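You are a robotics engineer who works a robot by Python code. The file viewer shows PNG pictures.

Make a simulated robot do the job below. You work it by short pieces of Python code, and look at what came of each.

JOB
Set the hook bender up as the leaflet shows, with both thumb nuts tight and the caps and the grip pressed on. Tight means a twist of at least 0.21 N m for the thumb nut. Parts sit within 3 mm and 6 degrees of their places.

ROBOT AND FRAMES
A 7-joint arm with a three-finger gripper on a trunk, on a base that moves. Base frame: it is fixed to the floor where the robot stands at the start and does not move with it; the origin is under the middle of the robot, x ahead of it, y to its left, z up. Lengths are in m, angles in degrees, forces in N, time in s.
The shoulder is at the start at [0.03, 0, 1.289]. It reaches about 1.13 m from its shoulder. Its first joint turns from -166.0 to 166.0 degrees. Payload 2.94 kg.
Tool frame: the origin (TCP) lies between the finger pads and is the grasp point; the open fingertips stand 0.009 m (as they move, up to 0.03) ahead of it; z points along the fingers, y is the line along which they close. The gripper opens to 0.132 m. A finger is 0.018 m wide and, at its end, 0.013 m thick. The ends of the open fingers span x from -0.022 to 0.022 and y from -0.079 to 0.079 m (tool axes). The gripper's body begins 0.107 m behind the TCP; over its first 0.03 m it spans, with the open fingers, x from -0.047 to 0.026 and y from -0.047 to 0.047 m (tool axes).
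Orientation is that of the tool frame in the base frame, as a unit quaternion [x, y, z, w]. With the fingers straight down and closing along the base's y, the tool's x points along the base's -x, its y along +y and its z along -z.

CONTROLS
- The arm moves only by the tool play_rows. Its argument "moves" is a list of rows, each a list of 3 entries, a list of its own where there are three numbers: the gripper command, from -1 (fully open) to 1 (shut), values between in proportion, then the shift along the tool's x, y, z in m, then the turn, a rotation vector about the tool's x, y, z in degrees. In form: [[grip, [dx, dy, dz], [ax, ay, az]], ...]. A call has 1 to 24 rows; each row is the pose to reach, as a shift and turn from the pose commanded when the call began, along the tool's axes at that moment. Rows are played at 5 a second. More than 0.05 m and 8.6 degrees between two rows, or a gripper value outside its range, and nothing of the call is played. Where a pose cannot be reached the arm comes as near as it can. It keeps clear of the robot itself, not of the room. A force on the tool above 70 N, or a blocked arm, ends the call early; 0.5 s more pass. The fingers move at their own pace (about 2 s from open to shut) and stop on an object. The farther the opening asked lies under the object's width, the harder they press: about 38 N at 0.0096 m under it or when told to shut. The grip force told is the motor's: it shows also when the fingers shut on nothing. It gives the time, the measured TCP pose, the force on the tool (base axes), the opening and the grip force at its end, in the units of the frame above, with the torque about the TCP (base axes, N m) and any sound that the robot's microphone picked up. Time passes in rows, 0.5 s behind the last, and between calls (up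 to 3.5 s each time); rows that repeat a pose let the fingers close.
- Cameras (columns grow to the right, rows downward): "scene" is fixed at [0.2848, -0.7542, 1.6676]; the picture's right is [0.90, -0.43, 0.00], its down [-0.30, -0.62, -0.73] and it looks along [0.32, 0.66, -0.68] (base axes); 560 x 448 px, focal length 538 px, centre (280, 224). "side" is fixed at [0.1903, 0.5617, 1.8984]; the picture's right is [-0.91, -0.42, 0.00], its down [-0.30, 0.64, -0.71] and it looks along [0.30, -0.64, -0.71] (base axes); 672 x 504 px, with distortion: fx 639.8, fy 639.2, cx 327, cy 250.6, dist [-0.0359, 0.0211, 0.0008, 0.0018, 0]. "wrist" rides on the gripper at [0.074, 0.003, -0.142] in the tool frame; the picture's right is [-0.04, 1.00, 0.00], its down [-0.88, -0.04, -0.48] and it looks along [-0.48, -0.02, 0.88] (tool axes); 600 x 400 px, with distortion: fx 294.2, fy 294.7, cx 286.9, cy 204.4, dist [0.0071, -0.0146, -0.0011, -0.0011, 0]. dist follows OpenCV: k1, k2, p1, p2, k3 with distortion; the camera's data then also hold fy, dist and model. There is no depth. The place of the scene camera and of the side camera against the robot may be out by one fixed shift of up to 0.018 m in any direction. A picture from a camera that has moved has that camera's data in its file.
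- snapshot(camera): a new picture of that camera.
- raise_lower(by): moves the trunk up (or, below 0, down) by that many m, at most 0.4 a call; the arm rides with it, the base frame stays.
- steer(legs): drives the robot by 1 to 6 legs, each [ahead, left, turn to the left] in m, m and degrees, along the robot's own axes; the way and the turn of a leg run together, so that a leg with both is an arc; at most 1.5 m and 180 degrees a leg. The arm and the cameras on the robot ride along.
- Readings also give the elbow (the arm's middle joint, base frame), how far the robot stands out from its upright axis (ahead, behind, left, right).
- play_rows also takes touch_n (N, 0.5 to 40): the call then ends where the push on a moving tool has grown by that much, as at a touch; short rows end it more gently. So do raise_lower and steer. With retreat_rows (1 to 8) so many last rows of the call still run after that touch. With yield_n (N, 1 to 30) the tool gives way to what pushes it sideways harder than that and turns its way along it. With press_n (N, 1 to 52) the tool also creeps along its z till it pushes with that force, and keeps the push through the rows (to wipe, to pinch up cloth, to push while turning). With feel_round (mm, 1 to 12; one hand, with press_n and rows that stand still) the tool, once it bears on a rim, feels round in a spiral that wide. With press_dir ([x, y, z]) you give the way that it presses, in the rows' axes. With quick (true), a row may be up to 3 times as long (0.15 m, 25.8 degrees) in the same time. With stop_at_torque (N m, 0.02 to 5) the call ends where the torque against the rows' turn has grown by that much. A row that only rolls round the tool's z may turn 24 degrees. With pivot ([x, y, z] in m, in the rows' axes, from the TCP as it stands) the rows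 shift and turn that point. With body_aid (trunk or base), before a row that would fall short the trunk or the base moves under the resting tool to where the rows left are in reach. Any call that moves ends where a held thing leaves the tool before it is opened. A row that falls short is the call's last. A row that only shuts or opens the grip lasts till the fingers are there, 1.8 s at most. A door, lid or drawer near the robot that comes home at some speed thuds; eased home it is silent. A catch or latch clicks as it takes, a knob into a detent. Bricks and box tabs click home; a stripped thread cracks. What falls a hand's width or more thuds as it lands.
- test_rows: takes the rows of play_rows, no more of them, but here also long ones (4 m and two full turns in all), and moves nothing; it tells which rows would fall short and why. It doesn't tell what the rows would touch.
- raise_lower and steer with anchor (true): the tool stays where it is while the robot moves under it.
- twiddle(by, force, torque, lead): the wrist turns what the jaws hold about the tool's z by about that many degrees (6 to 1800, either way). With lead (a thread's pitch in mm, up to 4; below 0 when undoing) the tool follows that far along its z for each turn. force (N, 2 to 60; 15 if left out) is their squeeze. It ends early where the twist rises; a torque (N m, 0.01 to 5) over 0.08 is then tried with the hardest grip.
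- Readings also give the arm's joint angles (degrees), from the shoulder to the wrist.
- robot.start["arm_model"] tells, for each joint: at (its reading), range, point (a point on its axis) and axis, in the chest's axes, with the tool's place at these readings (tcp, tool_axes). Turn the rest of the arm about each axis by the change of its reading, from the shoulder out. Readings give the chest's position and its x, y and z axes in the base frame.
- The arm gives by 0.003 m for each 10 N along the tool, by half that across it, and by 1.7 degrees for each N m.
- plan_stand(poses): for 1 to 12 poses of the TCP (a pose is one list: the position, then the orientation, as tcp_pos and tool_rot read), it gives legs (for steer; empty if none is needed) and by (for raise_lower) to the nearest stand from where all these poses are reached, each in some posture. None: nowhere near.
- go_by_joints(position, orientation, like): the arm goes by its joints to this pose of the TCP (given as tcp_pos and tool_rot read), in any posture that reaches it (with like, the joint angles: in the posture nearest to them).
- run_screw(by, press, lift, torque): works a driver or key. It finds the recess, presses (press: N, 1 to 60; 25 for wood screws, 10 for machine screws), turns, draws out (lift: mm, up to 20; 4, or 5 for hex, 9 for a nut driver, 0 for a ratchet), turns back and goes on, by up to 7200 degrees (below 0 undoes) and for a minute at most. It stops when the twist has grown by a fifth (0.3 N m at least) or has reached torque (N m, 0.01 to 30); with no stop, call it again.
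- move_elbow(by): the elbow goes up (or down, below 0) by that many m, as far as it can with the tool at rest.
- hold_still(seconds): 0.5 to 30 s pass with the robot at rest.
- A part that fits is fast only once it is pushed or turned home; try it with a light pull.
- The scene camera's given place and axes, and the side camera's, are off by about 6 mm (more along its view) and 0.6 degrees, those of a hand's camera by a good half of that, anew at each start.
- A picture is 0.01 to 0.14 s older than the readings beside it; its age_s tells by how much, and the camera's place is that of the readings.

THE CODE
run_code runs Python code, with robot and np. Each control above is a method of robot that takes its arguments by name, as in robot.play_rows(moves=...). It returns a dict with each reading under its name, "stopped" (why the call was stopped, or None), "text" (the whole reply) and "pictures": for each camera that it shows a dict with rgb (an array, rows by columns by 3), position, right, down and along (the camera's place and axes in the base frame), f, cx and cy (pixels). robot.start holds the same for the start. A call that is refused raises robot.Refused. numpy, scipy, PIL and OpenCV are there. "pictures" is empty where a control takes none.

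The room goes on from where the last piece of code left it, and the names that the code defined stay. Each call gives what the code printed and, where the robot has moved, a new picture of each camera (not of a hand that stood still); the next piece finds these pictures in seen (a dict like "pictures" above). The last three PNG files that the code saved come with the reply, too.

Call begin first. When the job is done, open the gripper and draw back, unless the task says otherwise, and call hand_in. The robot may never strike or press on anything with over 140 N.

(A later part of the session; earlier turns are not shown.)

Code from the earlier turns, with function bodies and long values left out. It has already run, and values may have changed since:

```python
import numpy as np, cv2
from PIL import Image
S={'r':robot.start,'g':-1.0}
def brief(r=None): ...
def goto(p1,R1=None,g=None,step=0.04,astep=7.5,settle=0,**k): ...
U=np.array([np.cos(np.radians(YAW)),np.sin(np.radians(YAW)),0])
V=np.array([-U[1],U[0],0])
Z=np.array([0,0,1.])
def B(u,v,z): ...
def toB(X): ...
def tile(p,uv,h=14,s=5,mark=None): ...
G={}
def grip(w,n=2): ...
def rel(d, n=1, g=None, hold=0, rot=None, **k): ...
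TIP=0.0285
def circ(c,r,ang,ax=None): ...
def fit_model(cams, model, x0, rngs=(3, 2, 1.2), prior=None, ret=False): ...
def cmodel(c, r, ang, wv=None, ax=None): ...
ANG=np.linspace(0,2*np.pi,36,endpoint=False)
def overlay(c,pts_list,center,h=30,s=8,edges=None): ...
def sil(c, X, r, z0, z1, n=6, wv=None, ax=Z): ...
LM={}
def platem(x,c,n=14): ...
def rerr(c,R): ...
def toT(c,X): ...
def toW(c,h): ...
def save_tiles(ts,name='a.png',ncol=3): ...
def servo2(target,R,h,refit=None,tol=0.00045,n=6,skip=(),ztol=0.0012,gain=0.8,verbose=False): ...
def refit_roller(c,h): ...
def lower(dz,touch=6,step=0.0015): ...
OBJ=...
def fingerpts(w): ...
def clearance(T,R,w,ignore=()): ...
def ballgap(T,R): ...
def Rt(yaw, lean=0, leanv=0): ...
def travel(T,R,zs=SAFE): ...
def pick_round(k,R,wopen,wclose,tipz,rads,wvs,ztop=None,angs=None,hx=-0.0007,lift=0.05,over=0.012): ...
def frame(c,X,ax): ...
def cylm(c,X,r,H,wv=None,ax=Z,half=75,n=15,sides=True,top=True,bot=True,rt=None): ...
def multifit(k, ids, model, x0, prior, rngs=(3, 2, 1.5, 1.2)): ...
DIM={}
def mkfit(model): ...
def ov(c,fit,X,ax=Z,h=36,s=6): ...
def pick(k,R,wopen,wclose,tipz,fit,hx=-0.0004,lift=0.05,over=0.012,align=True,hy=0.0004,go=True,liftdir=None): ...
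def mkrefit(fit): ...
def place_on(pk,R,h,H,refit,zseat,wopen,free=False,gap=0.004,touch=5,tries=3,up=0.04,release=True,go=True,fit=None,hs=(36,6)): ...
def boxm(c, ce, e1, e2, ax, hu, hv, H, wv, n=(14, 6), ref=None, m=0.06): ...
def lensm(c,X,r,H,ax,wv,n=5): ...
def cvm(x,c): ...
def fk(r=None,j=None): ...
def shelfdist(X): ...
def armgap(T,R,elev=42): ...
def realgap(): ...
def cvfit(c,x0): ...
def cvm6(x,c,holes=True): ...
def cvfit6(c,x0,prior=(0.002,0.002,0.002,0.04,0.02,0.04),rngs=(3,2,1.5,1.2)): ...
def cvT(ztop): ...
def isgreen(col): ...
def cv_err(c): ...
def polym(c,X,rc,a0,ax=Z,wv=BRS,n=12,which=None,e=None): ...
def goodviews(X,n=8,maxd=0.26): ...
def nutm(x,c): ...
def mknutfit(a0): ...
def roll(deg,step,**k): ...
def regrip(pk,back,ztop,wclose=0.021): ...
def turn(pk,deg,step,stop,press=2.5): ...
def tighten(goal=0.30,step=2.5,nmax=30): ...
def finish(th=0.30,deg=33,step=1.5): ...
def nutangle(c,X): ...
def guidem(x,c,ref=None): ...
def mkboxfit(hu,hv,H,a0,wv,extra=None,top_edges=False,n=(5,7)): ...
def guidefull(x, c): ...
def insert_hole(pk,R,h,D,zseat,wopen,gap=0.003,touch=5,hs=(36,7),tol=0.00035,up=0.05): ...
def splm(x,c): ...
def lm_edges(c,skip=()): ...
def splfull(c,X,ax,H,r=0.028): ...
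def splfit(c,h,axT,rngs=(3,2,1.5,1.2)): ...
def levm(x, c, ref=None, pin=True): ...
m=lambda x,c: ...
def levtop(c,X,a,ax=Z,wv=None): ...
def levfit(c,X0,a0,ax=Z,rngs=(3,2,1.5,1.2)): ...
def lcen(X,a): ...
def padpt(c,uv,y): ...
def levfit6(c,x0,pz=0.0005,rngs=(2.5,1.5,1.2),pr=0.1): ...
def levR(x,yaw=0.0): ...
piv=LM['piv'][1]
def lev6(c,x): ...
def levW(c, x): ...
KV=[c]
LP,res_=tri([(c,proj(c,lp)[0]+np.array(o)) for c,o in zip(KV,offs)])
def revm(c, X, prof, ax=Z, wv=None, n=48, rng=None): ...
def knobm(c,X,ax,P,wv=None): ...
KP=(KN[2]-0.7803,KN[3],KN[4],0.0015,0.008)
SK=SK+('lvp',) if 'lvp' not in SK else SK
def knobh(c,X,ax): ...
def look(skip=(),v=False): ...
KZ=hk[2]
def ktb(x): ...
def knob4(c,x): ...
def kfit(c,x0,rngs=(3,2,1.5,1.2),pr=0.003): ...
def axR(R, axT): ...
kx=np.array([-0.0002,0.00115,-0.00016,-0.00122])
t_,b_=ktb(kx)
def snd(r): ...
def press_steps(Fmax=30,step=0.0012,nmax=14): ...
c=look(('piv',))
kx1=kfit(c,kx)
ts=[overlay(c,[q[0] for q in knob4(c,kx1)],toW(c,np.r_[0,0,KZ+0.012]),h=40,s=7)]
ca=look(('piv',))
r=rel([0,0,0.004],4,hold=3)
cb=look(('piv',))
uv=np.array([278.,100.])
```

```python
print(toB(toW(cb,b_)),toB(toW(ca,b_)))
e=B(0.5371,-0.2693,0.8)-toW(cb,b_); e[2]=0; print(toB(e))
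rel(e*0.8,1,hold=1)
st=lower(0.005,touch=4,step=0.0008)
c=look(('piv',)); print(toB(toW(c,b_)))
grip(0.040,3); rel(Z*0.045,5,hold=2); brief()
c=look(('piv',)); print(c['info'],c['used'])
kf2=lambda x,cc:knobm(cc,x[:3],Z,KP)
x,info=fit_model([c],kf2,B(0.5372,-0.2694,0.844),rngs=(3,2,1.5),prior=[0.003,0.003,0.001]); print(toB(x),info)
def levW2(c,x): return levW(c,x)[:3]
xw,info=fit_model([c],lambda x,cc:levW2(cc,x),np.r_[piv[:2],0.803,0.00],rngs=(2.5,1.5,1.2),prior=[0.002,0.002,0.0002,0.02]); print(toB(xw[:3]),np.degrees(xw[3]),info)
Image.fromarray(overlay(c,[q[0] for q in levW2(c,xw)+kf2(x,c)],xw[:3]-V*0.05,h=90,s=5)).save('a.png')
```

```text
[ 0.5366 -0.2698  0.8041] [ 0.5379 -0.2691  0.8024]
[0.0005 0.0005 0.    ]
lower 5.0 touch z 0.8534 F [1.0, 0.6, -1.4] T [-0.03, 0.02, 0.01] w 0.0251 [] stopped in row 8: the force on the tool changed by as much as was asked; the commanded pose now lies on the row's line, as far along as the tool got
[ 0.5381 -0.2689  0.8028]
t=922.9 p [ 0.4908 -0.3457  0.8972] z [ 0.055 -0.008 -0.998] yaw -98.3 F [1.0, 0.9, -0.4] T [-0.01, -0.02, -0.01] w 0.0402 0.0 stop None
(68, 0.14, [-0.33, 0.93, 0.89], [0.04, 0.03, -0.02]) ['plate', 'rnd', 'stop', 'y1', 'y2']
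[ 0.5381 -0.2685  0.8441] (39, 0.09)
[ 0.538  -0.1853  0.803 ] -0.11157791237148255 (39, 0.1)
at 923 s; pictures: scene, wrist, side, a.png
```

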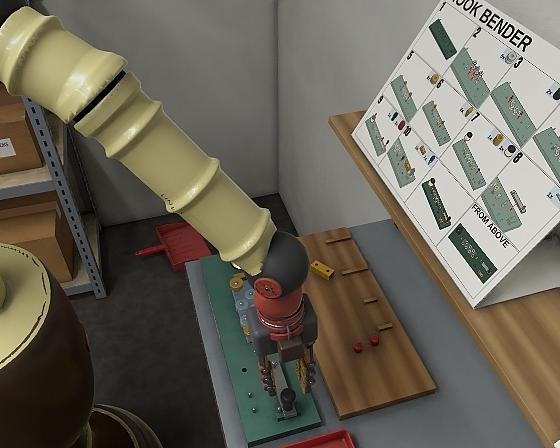

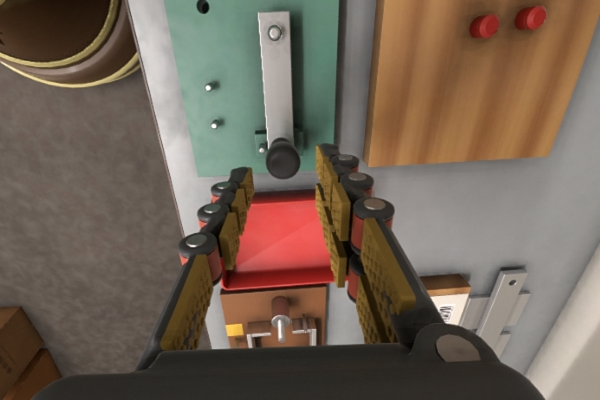

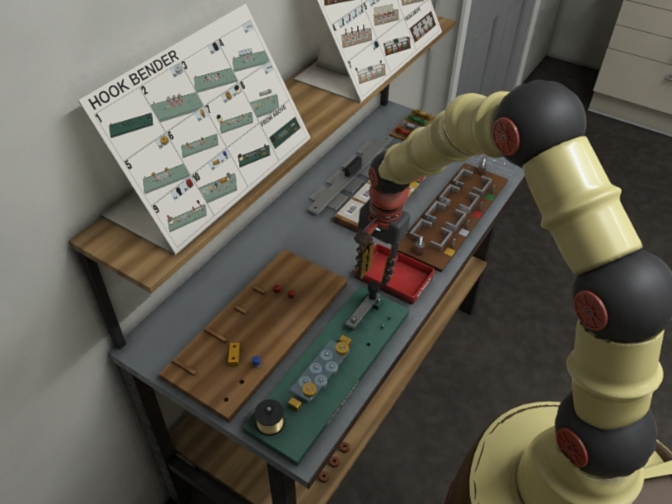

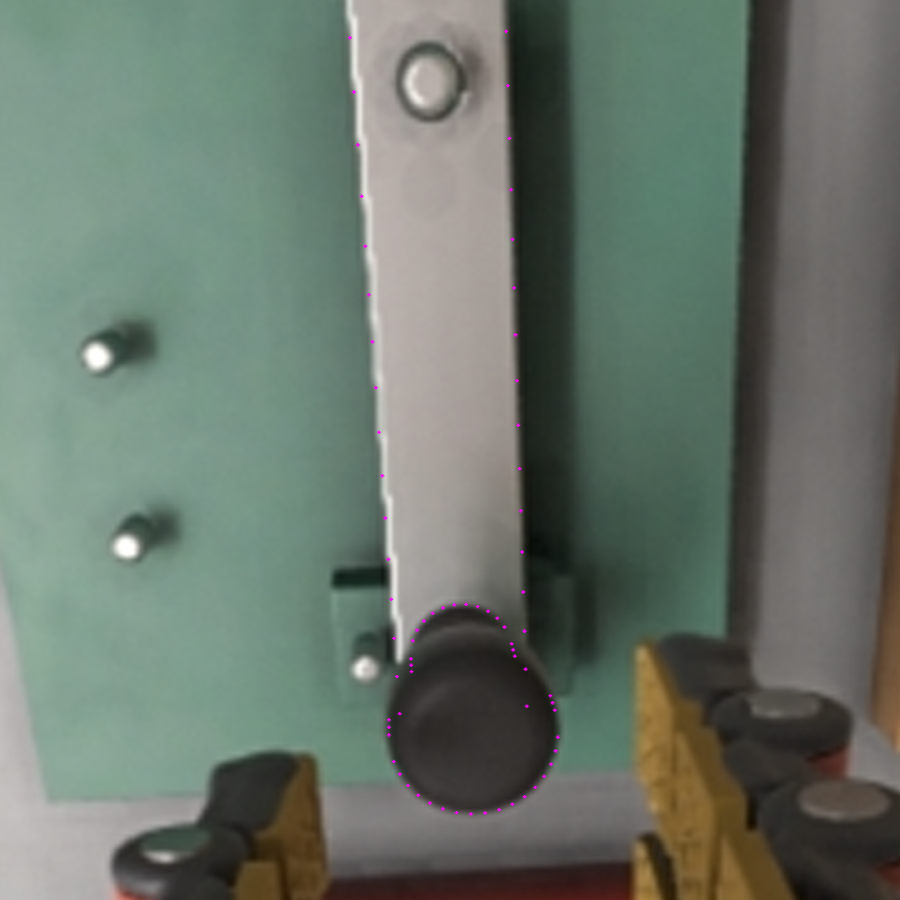

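```python
OBJ.pop('lvp',None); OBJ['Knob']=(np.array([0.5378,-0.269]),0.0128,0.8445)
SAFE=0.897; travel.__defaults__=(SAFE,)
KV.append(c)
RED=[-0.3,0.9,0.0]
def capm(c,X,ax,P,wv=[0,1,0],half=75,sides=True):
    H,r,dt=P; e=frame(c,X,ax); a=np.radians(np.linspace(-half,half,15))
    out=[cmodel(X-ax*dt,r,a,wv,e),cmodel(X-ax*H,r,a+np.pi,wv,e)]
    if sides: out+=sil(c,X,r,-H*0.9,-H*0.25,4,wv,ax)
    return out
ids=[0,1,2,6]; ts=[]
for k in ('c1','c2'):
    x,info=fit_model([KV[i] for i in ids],lambda x,cc:capm(cc,x[:3],Z,(x[2]-0.7803,x[3],0.0012),RED),np.r_[G[k],0.0077],rngs=(4,3,2,1.5,1.2),prior=[0.004,0.004,0.004,0.002])
    print(k,toB(x[:3]),x[3:],info); DIM[k+'n']=x
    ts+=[overlay(KV[i],[q[0] for q in capm(KV[i],x[:3],Z,(x[2]-0.7803,x[3],0.0012))],x[:3]-Z*0.007,h=22,s=7) for i in ids]
save_tiles(ts,'a.png',4)
```

```text
c1 [ 0.7035 -0.1859  0.7945] [0.0077] (80, 0.12)
c2 [ 0.7407 -0.1809  0.7944] [0.0077] (80, 0.13)
at 923 s; pictures: a.png
```

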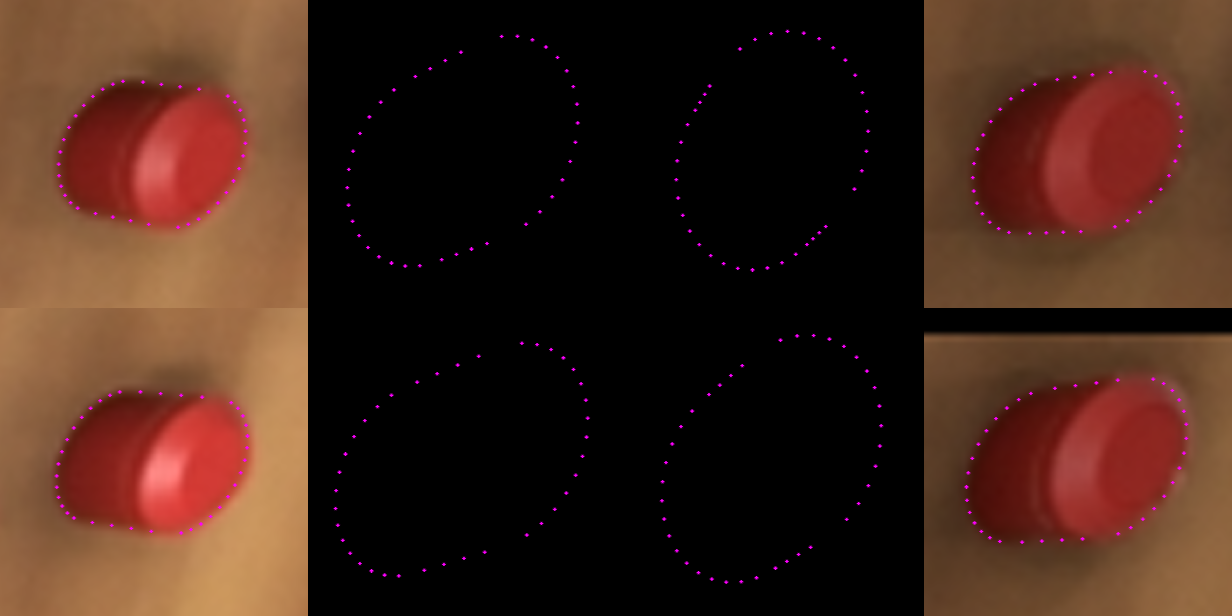

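```python
CP=(0.015,0.0078,0.0021)
for k in ('c1','c2'):
    G[k]=np.r_[DIM[k+'n'][:2],0.7953]; OBJ[k]=(toB(G[k])[:2],0.008,0.7955)
cf=mkfit(lambda c,X,ax:capm(c,X,ax,CP,RED,half=60,sides=False))
Rc1=Rt(0,2.3)
hc=pick('c1',Rc1,0.030,0.007,0.7832,cf,lift=0.03,liftdir=Z*0.03-U*0.008)
print(realgap())
```

```text
clear ['9.9', 'c2', '1.8'] ball 16.4 18.9
seen [ 0.7038 -0.1861  0.7953] (32, 0.07)
servo end 3 [ 0.53 -0.61 -0.21] h [-0.4  0.4 16.4] [-0.06  0.15  0.1 ] (0, 0)
down [0.32 1.1  0.23] (32, 0.08)
down [-0.62  0.58  1.41] (30, 0.08)
down [ 0.68 -0.64 -1.02] (32, 0.1)
t=936.4 p [ 0.6675 -0.2876  0.8128] z [ 0.048 -0.006 -0.999] yaw -8.5 F [0.8, -0.8, 0.0] T [-0.02, -0.02, -0.01] w 0.0147 22.6 stop None
held [-0.15  0.75 17.14] (27, 0.1)
t=938.0 p [ 0.6596 -0.2856  0.8425] z [ 0.048 -0.006 -0.999] yaw -8.5 F [0.1, -0.2, -0.8] T [0.0, 0.05, 0.02] w 0.0147 21.9 stop None
lifted [-0.22  0.72 17.14] (30, 0.1)
(np.float64(27.9), array([ 0.6815, -0.1857,  1.1102]), np.float64(43.5))
at 938 s; pictures: scene, wrist, side, a.png
```

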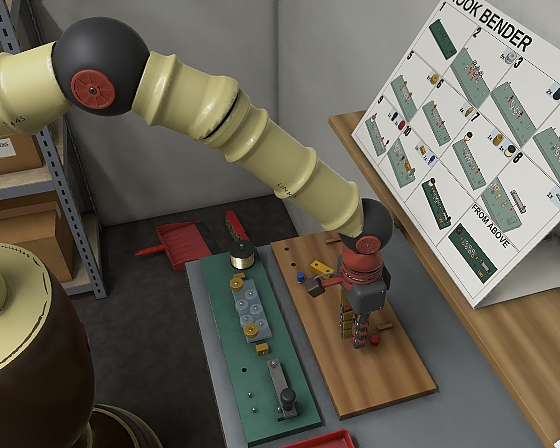

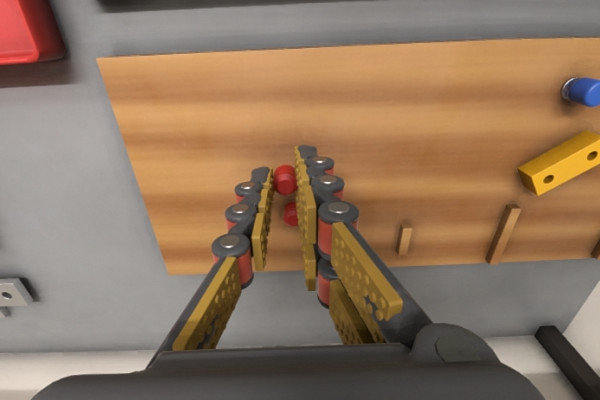

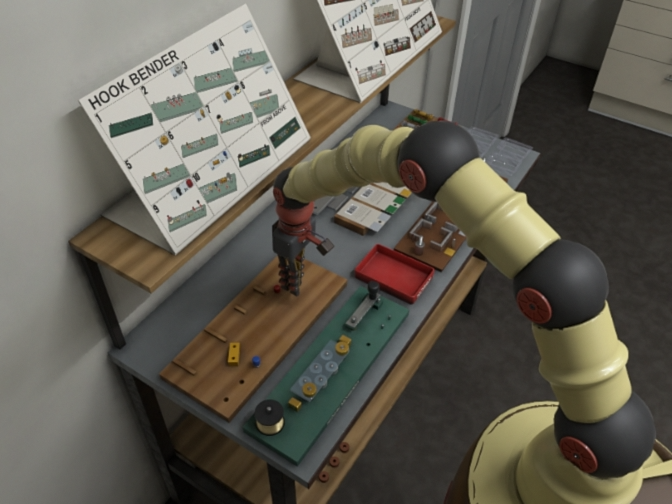

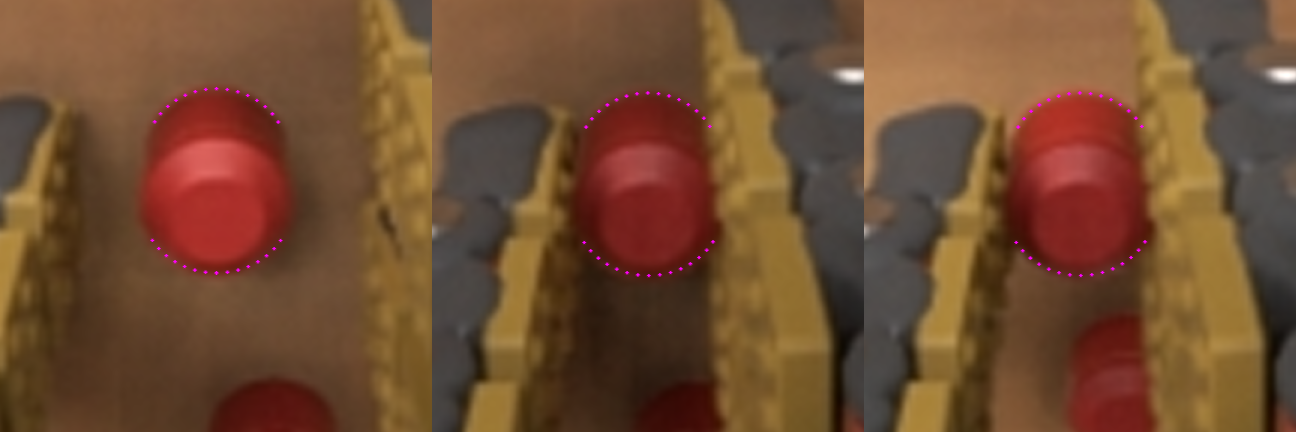

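```python
def cap_on(pk,R,h,gap=0.004):
    pin=LM[pk][1]; H=CP[0]; t=pin+Z*(H+gap)
    T=t-R.apply(h); print('clear at seat',clearance(T-Z*(gap+0.012),R,0.03))
    travel(T+Z*0.008,R,zs=max(SAFE,T[2]+0.012))
    c=look((pk,)); print(c['info'],c['used'])
    h1=mkrefit(cf)(c,h); print('h',(h1*1000).round(2),S['fi'])
    ts=[ov(c,cf,toW(c,h1),c['R'].apply(S['axT']),40,5)]
    if np.linalg.norm(h1-h)<0.0007: h=(h+h1)/2
    else: save_tiles(ts); raise RuntimeError('cap moved?')
    rel(t-toW(c,h),3,hold=2,touch_n=4)
    c,_=servo2(t,R,h,None,skip=(pk,),tol=0.00035,n=8)
    st=lower(gap+0.005,touch=4,step=0.001)
    c=look((pk,)); e=toW(c,h)-Z*H-pin; print('bottom - pin top',(toB(e)*1000).round(2))
    ts.append(ov(c,cf,toW(c,h),c['R'].apply(S['axT']),40,5)); save_tiles(ts)
    return c,h,e,st
c,hc,e,st=cap_on('piv',Rt(0,0.5),hc)
```

```text
clear at seat (np.float64(2.8), 'lv1', np.float64(25.7))
(150, 0.13, [0.18, 0.45, -0.49], [0.04, -0.04, 0.01]) ['GR', 'NL', 'NR', 'plate', 'rnd', 'stop', 'y1', 'y2']
h [-0.35  0.81 17.14] (31, 0.09)
servo end 6 [ 0.04  0.13 -0.43] h [-0.29  0.77 17.14] [-0.07 -0.16  0.15] (145, 0.12)
lower 9.0 free z 0.8406 F [2.19, 0.32, 0.56] T [0.04, -0.05, -0.02] w 0.0147 [] None
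bottom - pin top [-0.04 -0.37 -5.67]
at 950 s; pictures: scene, wrist, side, a.png
```

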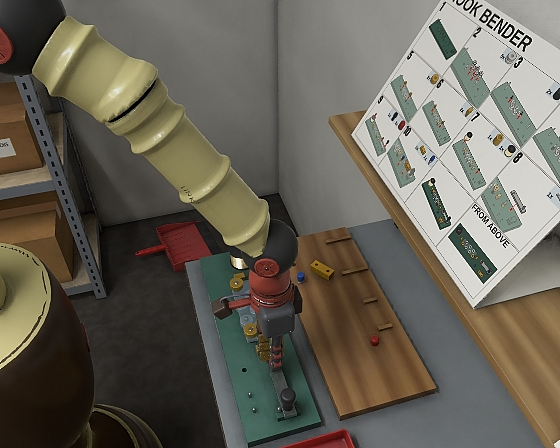

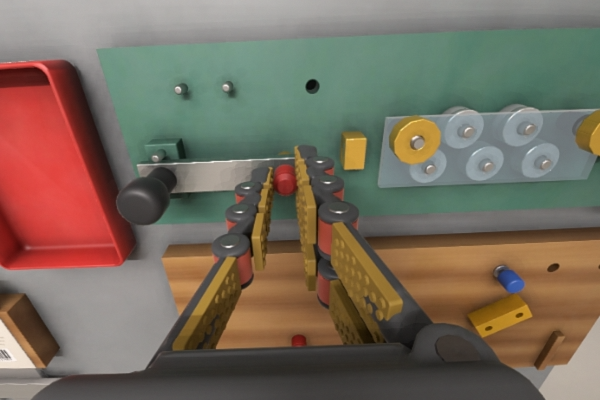

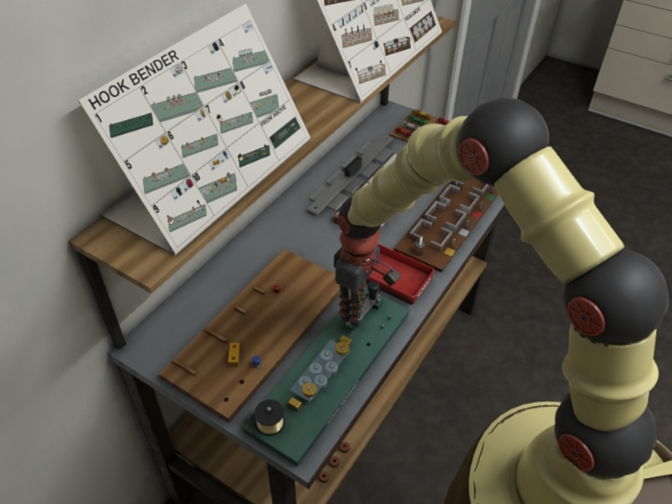

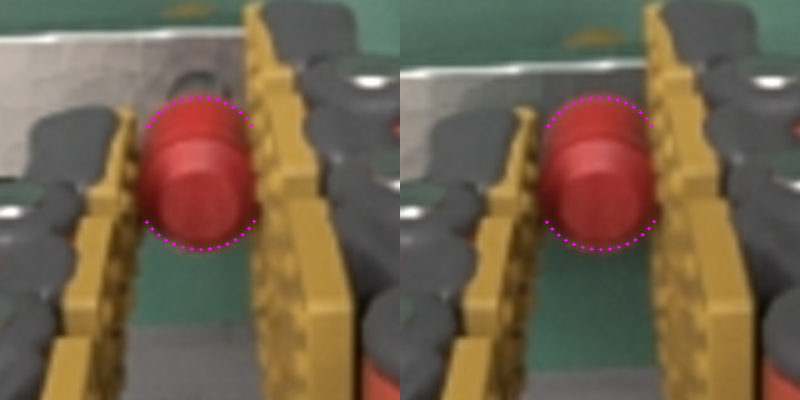

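```python
rel(V*0.0003,1)
st=lower(0.004,touch=4,step=0.001); print(snd(S['r']))
tot=press_steps(18,step=0.0012,nmax=12)
c=look(('piv',)); h1=mkrefit(cf)(c,hc); print((h1*1000).round(2),S['fi'],'top',toB(toW(c,hc)))
save_tiles([ov(c,cf,toW(c,hc),c['R'].apply(S['axT']),40,6)])
```

```text
lower 4.0 free z 0.8381 F [1.82, -2.22, 1.01] T [-0.05, -0.05, 0.02] w 0.0147 [] None
[]
cmd -1.2 z 0.8364 F [1.33, -0.73, 0.36] T [-0.03, -0.05, 0.0] w 0.0147 [] None
cmd -2.4 z 0.8359 F [1.06, -1.62, 1.97] T [-0.07, -0.05, -0.03] w 0.0147 [] None
cmd -3.6 z 0.8357 F [0.97, -2.51, 4.16] T [-0.08, -0.02, 0.02] w 0.0147 [] None
cmd -4.8 z 0.8356 F [1.12, -0.95, 6.37] T [-0.02, -0.02, 0.01] w 0.0147 [] None
cmd -6.0 z 0.8357 F [-0.5, -1.97, 9.39] T [-0.05, -0.07, 0.03] w 0.0147 ['heard: snap'] None
cmd -7.2 z 0.8357 F [-1.84, -2.17, 12.18] T [-0.09, 0.0, 0.02] w 0.0147 [] None
cmd -8.4 z 0.8356 F [-2.65, -1.88, 16.24] T [-0.11, 0.03, 0.01] w 0.0147 [] None
cmd -9.6 z 0.8356 F [-3.37, -1.8, 18.51] T [-0.05, 0.07, 0.05] w 0.0147 [] None
[-0.43  1.   17.14] (29, 0.38) top [ 0.5374 -0.185   0.8181]
at 959 s; pictures: scene, wrist, side, a.png
```

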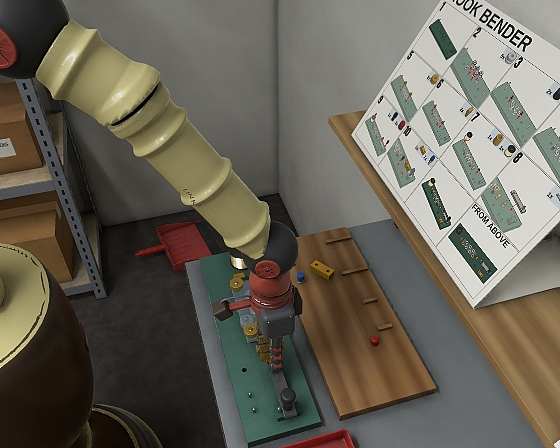

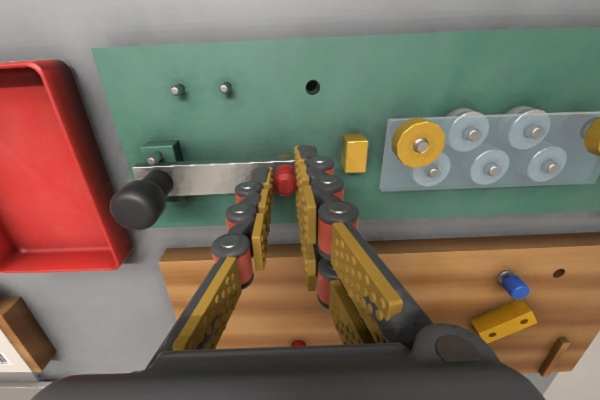

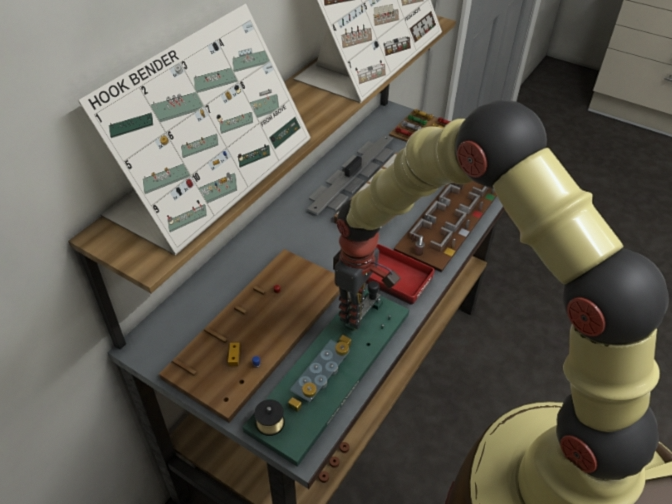

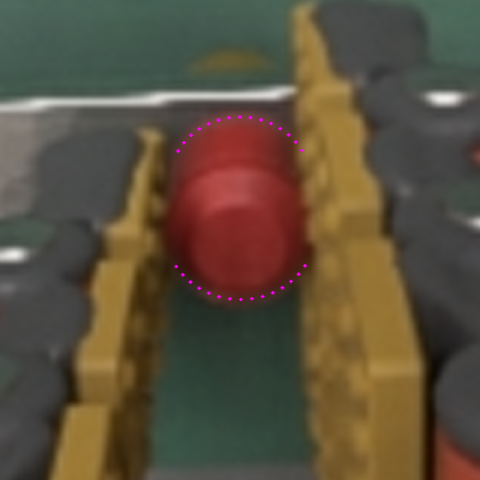

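```python
def pull_test(up0):
    r=rel([0,0,up0],4,hold=3); print('unload',r['tcp_pos'][2],r.get('mean force'),snd(r))
    for i in range(7):
        if r['mean force'][2]<-2.0: break
        r=rel([0,0,0.0007],1,hold=3); print('pull',r['tcp_pos'][2],r.get('mean force'),snd(r))
    for i in range(6):
        r=rel([0,0,-0.001],1,hold=3); print('back',r['tcp_pos'][2],r.get('mean force'),snd(r))
        if r['mean force'][2]>1.5: break
pull_test(0.007)
grip(0.028,3); rel(Z*0.05,5,hold=2); brief()
c=look(('piv',)); X,info=cf(c,np.r_[piv[:2],0.818]); print(toB(X),info)
save_tiles([ov(c,cf,X,Z,50,6)])
SK=SK+('piv',); OBJ['CapP']=(toB(piv)[:2],0.008,0.8185)
```

```text
unload 0.8362 [2.22, -4.36, 2.07] []
pull 0.8363 [3.23, -4.15, 0.99] []
pull 0.8363 [3.87, -4.42, -1.84] []
pull 0.8363 [3.7, -4.29, -1.54] []
pull 0.8364 [4.38, -4.95, -5.19] []
back 0.8364 [3.16, -4.13, -3.41] []
back 0.8364 [2.46, -4.43, -0.86] []
back 0.8364 [1.05, -3.31, 3.63] []
t=970.0 p [ 0.5045 -0.2623  0.8848] z [ 0.004 -0.002 -1.   ] yaw -8.4 F [0.3, 0.0, 0.5] T [0.0, -0.01, -0.01] w 0.0277 0.1 stop None
[ 0.538  -0.1854  0.818 ] (32, 0.29)
at 970 s; pictures: scene, wrist, side, a.png
```

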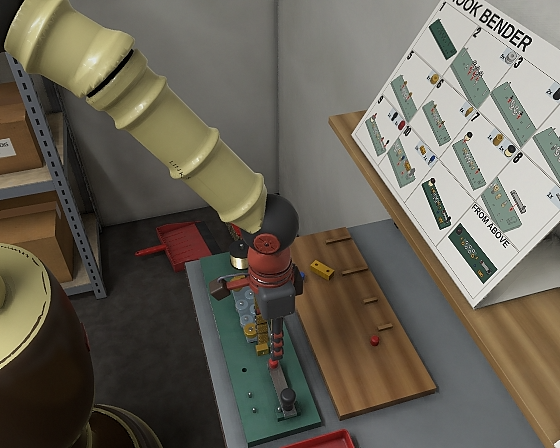

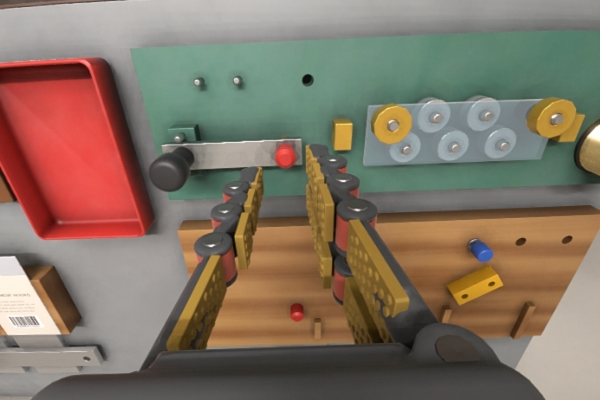

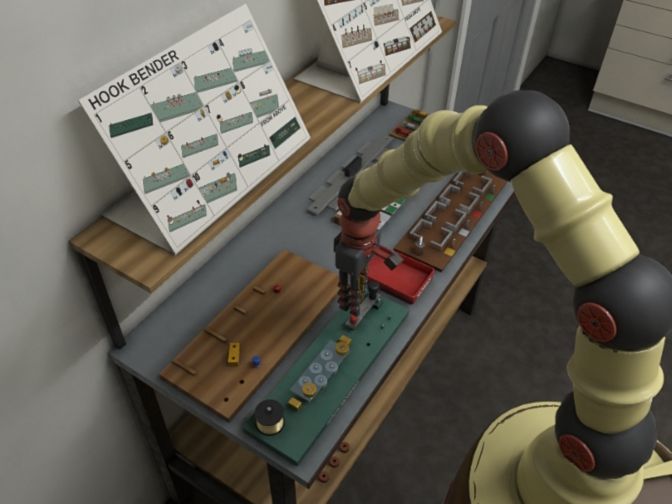

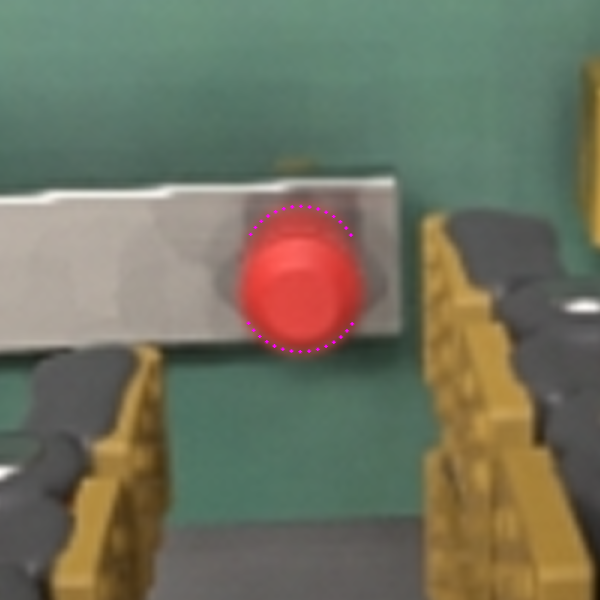

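```python
Rc2=Rt(90,9.6)
X=G['c2']; hw=np.array([-0.0004,0.0004,TIP-(X[2]-0.7862)]); T=X-Rc2.apply(hw)
print(clearance(T,Rc2,0.027,('c2',)),[ballgap(T+Z*d,Rc2) for d in (0,0.01,0.022,0.04,0.06,0.085)])
# come in from the front at height, then along the fingers
goto(B(0.62,-0.18,0.897),Rt(45,5)); goto(B(0.69,-0.181,0.88),Rc2); print(realgap())
grip(0.027,2)
goto(T+Z*0.0211,Rc2,step=0.012,settle=2); print(realgap())
hc=pick('c2',Rc2,0.027,0.007,0.7862,cf,lift=0.03,liftdir=Z*0.03-U*0.012,go=False)
print(realgap())
```

```text
(np.float64(15.3), 'bat3', np.float64(1.5)) [np.float64(14.8), np.float64(14.8), np.float64(15.5), np.float64(20.8), np.float64(31.6), np.float64(49.5)]
(np.float64(75.9), array([ 0.6433, -0.1818,  1.1441]), np.float64(43.9))
(np.float64(15.8), array([ 0.6916, -0.1782,  1.0994]), np.float64(43.1))
clear ['15.3', 'bat3', '1.5'] ball 14.8 17.3
seen [ 0.7403 -0.1805  0.7953] (19, 0.14)
servo end 1 [ 0.25 -0.43  0.27] h [-0.4  0.4 19.4] [-0.    0.17  0.15] (0, 0)
down [-0.55  0.29  0.  ] (12, 0.05)
t=981.4 p [ 0.7025 -0.2884  0.814 ] z [ 0.168 -0.024 -0.986] yaw 81.4 F [0.1, 1.1, 0.4] T [0.0, 0.01, -0.01] w 0.0153 21.8 stop None
held [-0.1   1.26 19.22] (12, 0.16)
t=983.2 p [ 0.6918 -0.2851  0.8451] z [ 0.168 -0.024 -0.986] yaw 81.4 F [1.0, 0.0, 0.2] T [0.02, -0.01, 0.0] w 0.0153 21.5 stop None
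lifted [-1.08  2.03 19.09] (23, 0.13)
(np.float64(28.2), array([ 0.6809, -0.1805,  1.1093]), np.float64(43.5))
at 983 s; pictures: scene, wrist, side, a.png
```

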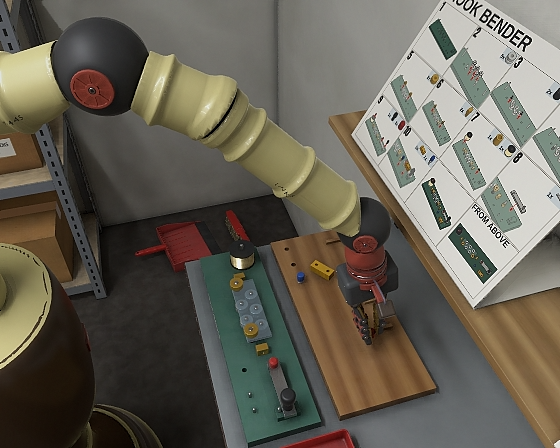

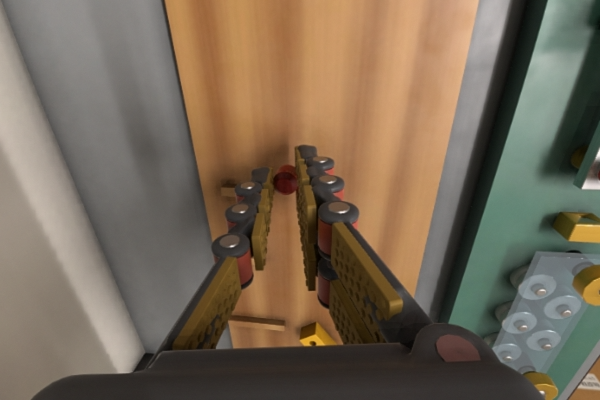

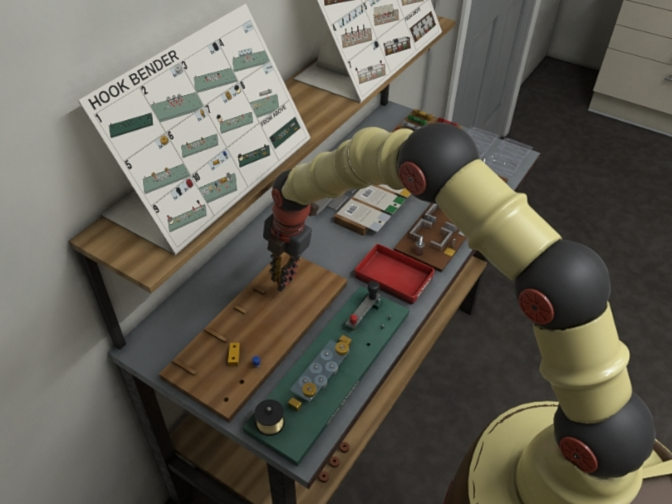

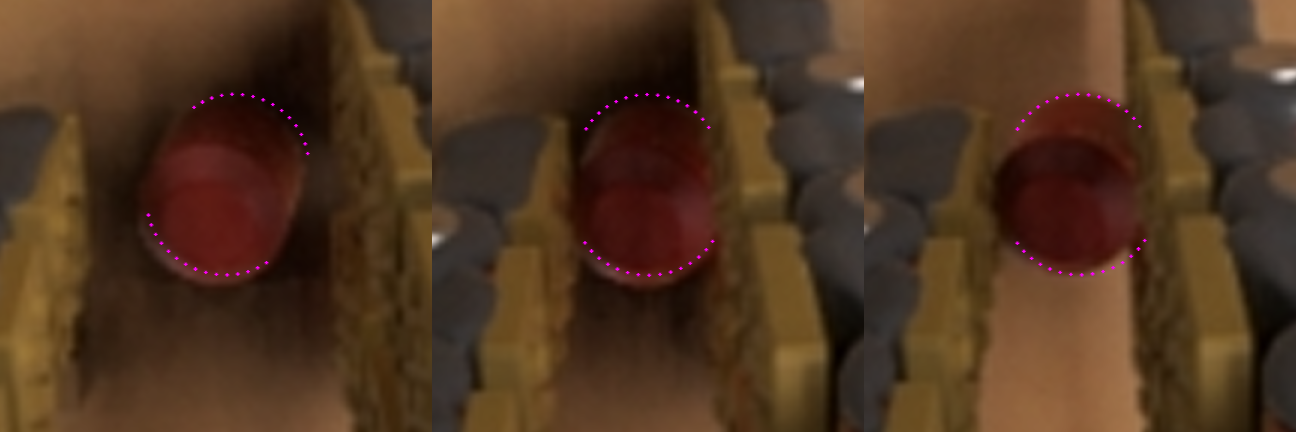

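```python
goto(B(0.66,-0.15,0.897),Rt(70,4),step=0.025)
goto(B(0.60,0.06,0.897),Rt(0,0),settle=3); brief()
c=look(('spool',)); print(c['info'],c['used'])
CZ=0.0192
def ctb(x): return np.r_[x[:2],CZ],np.r_[x[2:4],CZ+CP[0]]
def cap4(c,x):
    t,b=ctb(x); ax=c['R'].apply((t-b)/np.linalg.norm(t-b)); X=toW(c,t); e=frame(c,X,ax)
    return capm(c,X,ax,CP,RED,half=62,sides=False)+[cmodel(X,0.0052,ANG[::2],None,e)]
def cfit(c,x0,rngs=(3,2,1.5,1.2),pr=0.002):
    x,info=fit_model([c],lambda x,cc:cap4(cc,x)[:2],x0,rngs=rngs,prior=[pr]*4)
    t,b=ctb(x); ax=c['R'].apply((t-b)/np.linalg.norm(t-b))
    print('cap',(x*1000).round(2),'tilt u,v',np.degrees([ax@U,ax@V]).round(2),info); return x
cx=cfit(c,np.array([-0.0003,0.0008,-0.0003,0.0014]))
save_tiles([overlay(c,[q[0] for q in cap4(c,cx)],toW(c,np.r_[0,0,CZ+0.005]),h=26,s=10),overlay(c,[],toW(c,np.r_[0,0,CZ+0.005]),h=26,s=10)])
```

```text
t=988.5 p [ 0.6003 -0.0272  0.8959] z [ 0.     0.002 -1.   ] yaw -8.1 F [-0.6, -0.5, 0.1] T [-0.02, -0.02, 0.01] w 0.0153 21.6 stop None
(122, 0.14, [-0.7, -0.15, -0.03], [0.03, -0.0, -0.01]) ['GL', 'GR', 'NL', 'NR', 'plate']
cap [-0.36 -0.29 -1.42  3.36] tilt u,v [ -3.84 -13.65] (26, 0.18)
at 989 s; pictures: scene, wrist, side, a.png
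```

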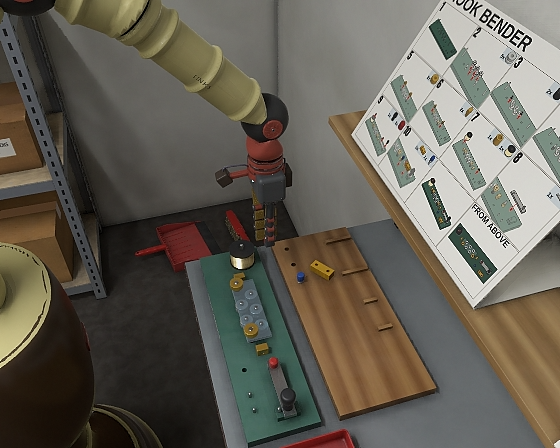

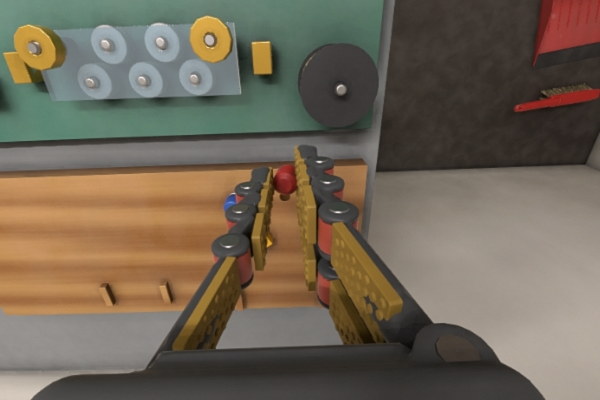

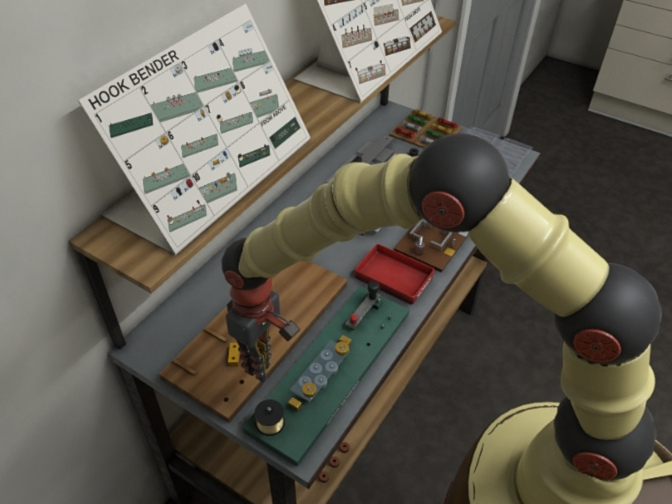

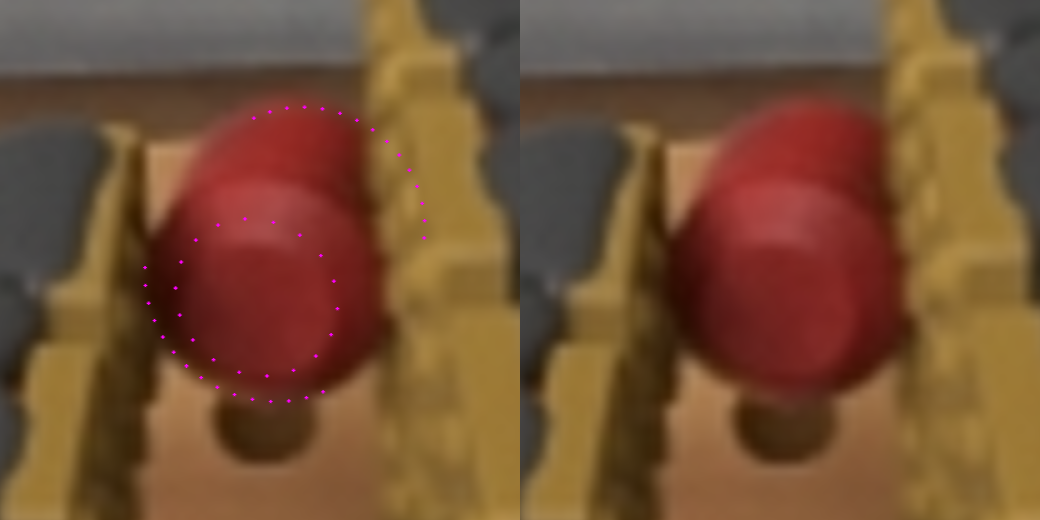

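```python
axT=Rc2.inv().apply(Z); print(axT)
ts=[]
f2=mkfit(lambda c,X,ax:capm(c,X,ax,CP,RED,half=45,sides=False))
X,info=f2(c,toW(c,np.array([-0.0003,0.0001,0.0192])),c['R'].apply(axT),rngs=(2.5,1.5,1.2)); h2=toT(c,X); print(h2*1000,info)
ts.append(overlay(c,[q[0] for q in capm(c,X,c['R'].apply(axT),CP,RED)],X,h=26,s=8))
Xs=B(0.665,-0.10,0.7953); T=Xs-Rc2.apply(h2); print(clearance(T,Rc2,0.027))
goto(np.r_[T[:2],0.897],Rc2); goto(T+Z*0.006,Rc2,step=0.015,settle=2)
st=lower(0.009,touch=3,step=0.001)
grip(0.026,3); rel(Z*0.025,4,hold=2); brief()
c=look(); X,info=cf(c,Xs); print(toB(X),info); G['c2']=X
ts.append(overlay(c,[q[0] for q in capm(c,X,Z,CP,RED)],X,h=26,s=8)); save_tiles(ts)
```

```text
[-0.     -0.1668 -0.986 ]
[-1.3335  0.3737 19.2007] (20, 0.13)
(np.float64(70.1), 'Rb3', np.float64(1.3))
lower 9.0 free z 0.8141 F [0.18, 0.15, 1.49] T [0.0, -0.01, 0.02] w 0.0146 [] None
t=999.0 p [ 0.6386 -0.1979  0.8386] z [ 0.162 -0.023 -0.986] yaw 81.5 F [-0.7, -0.3, 0.6] T [-0.02, 0.02, 0.01] w 0.0261 0.1 stop None
[ 0.6669 -0.101   0.7953] (25, 0.22)
at 999 s; pictures: scene, wrist, side, a.png
```

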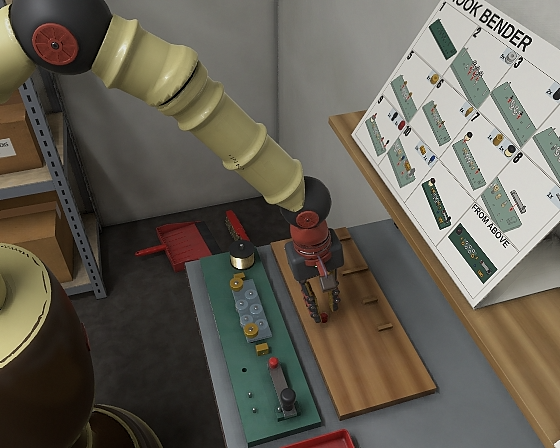

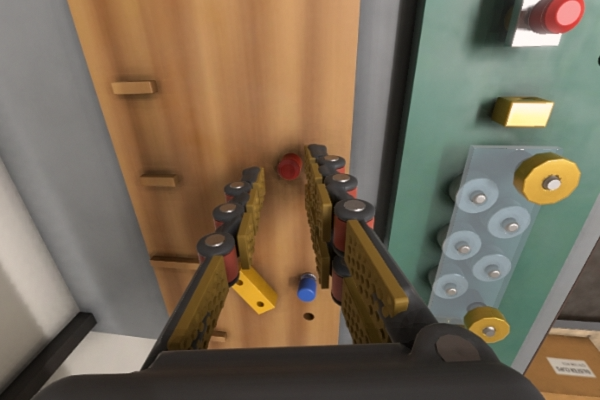

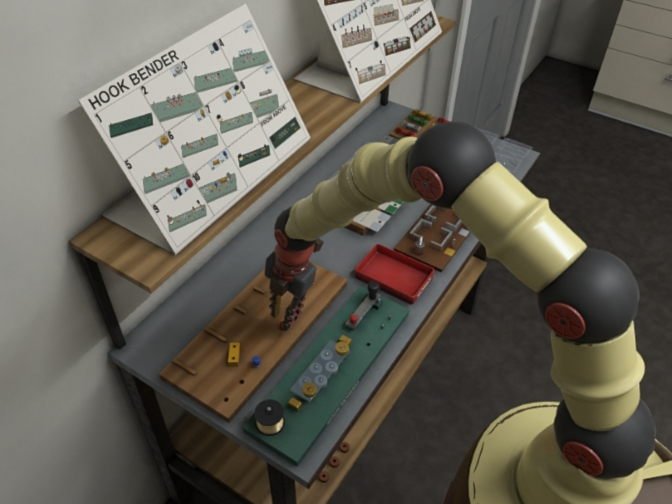

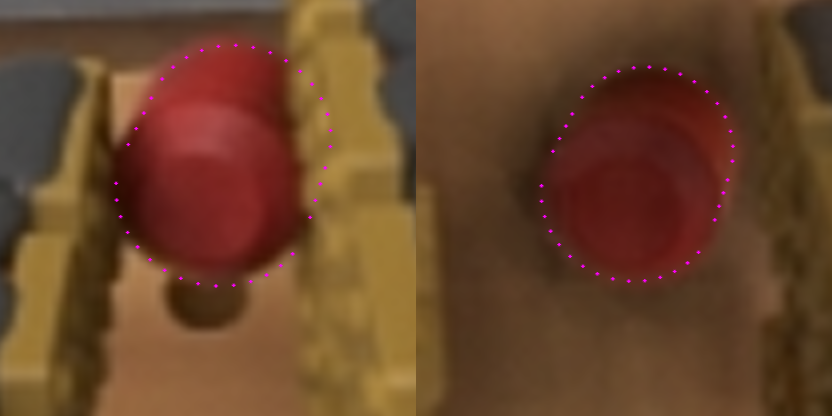

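```python
OBJ['c2']=(toB(G['c2'])[:2],0.008,0.7955)
hc=pick('c2',Rt(0,0),0.030,0.007,0.7832,cf,lift=0.03)
```

```text
clear ['61.5', 'yb2', '2.7'] ball 41.5 43.3
seen [ 0.6664 -0.1005  0.7953] (32, 0.07)
servo end 1 [-0.18  0.1   0.9 ] h [-0.4  0.4 16.4] [ 0.06 -0.03 -0.17] (0, 0)
down [ 0.35  0.48 -0.43] (31, 0.06)
t=1009.4 p [ 0.6436 -0.1971  0.8114] z [-0.002  0.004 -1.   ] yaw -8.1 F [-1.0, 1.0, -0.7] T [0.03, -0.02, -0.01] w 0.0146 21.8 stop None
held [-0.09  1.02 16.38] (31, 0.25)
t=1011.1 p [ 0.6452 -0.1978  0.842 ] z [-0.002  0.004 -1.   ] yaw -8.1 F [-0.2, 0.4, -0.7] T [-0.04, 0.0, 0.01] w 0.0146 22.0 stop None
lifted [-0.16  0.84 16.38] (30, 0.08)
at 1011 s; pictures: scene, wrist, side, a.png
```

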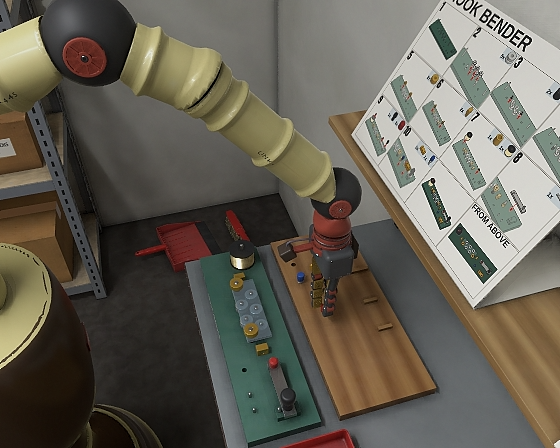

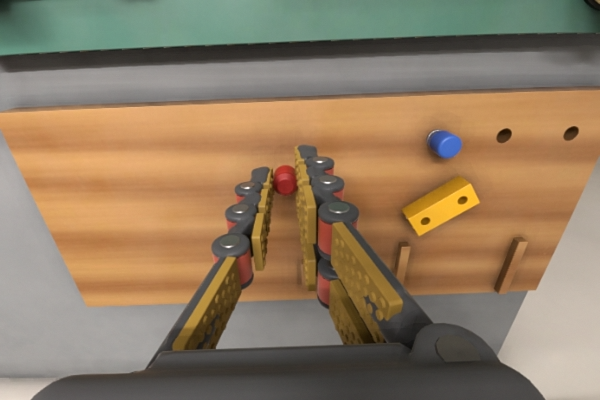

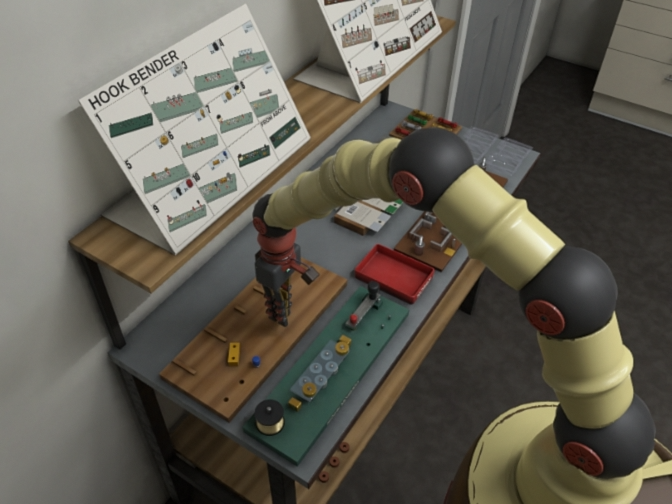

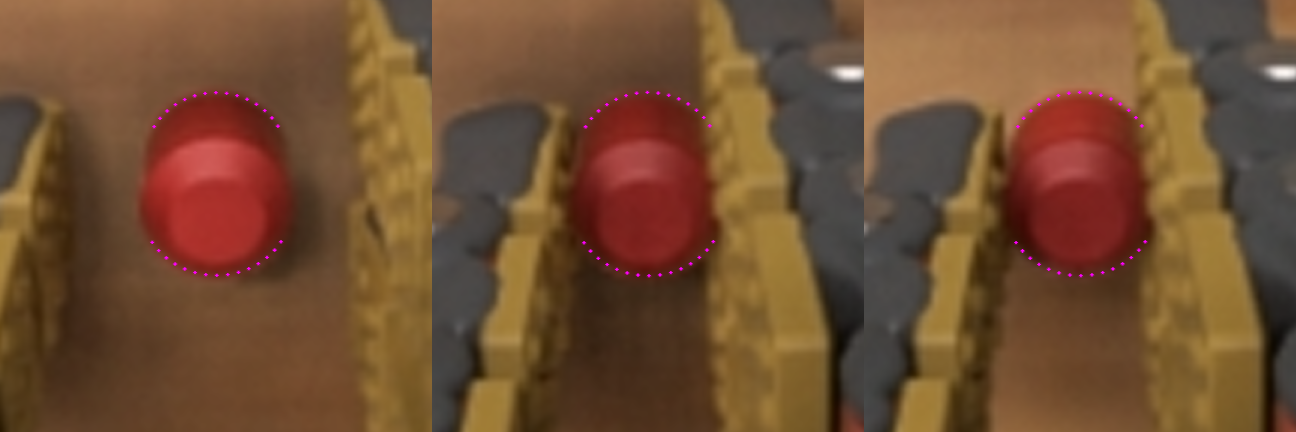

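```python
sp=LM['spool'][1]; R0_=Rt(0,0)
T=sp+Z*(CP[0]+0.010)-R0_.apply(hc)+U*0.022
travel(T,R0_,zs=0.897)
c=look(('spool',)); print(c['info'],c['used'])
x,info=fit_model([c],lambda x,cc:[cmodel(np.r_[x,sp[2]],0.0031,ANG,[-0.33]*3)],sp[:2],rngs=(2,1.5,1.2),prior=[0.002,0.002]); print((toB(np.r_[x,sp[2]]-sp)*1000).round(2),info)
save_tiles([overlay(c,[circ(sp,0.0031,ANG[::2])],sp,h=20,s=12)],'b.png')
```

```text
(69, 0.13, [0.57, 0.44, 0.36], [-0.01, -0.03, 0.02]) ['GL', 'NL', 'plate']
[-0.17 -0.24  0.  ] (31, 0.13)
at 1016 s; pictures: scene, wrist, side, b.png
```

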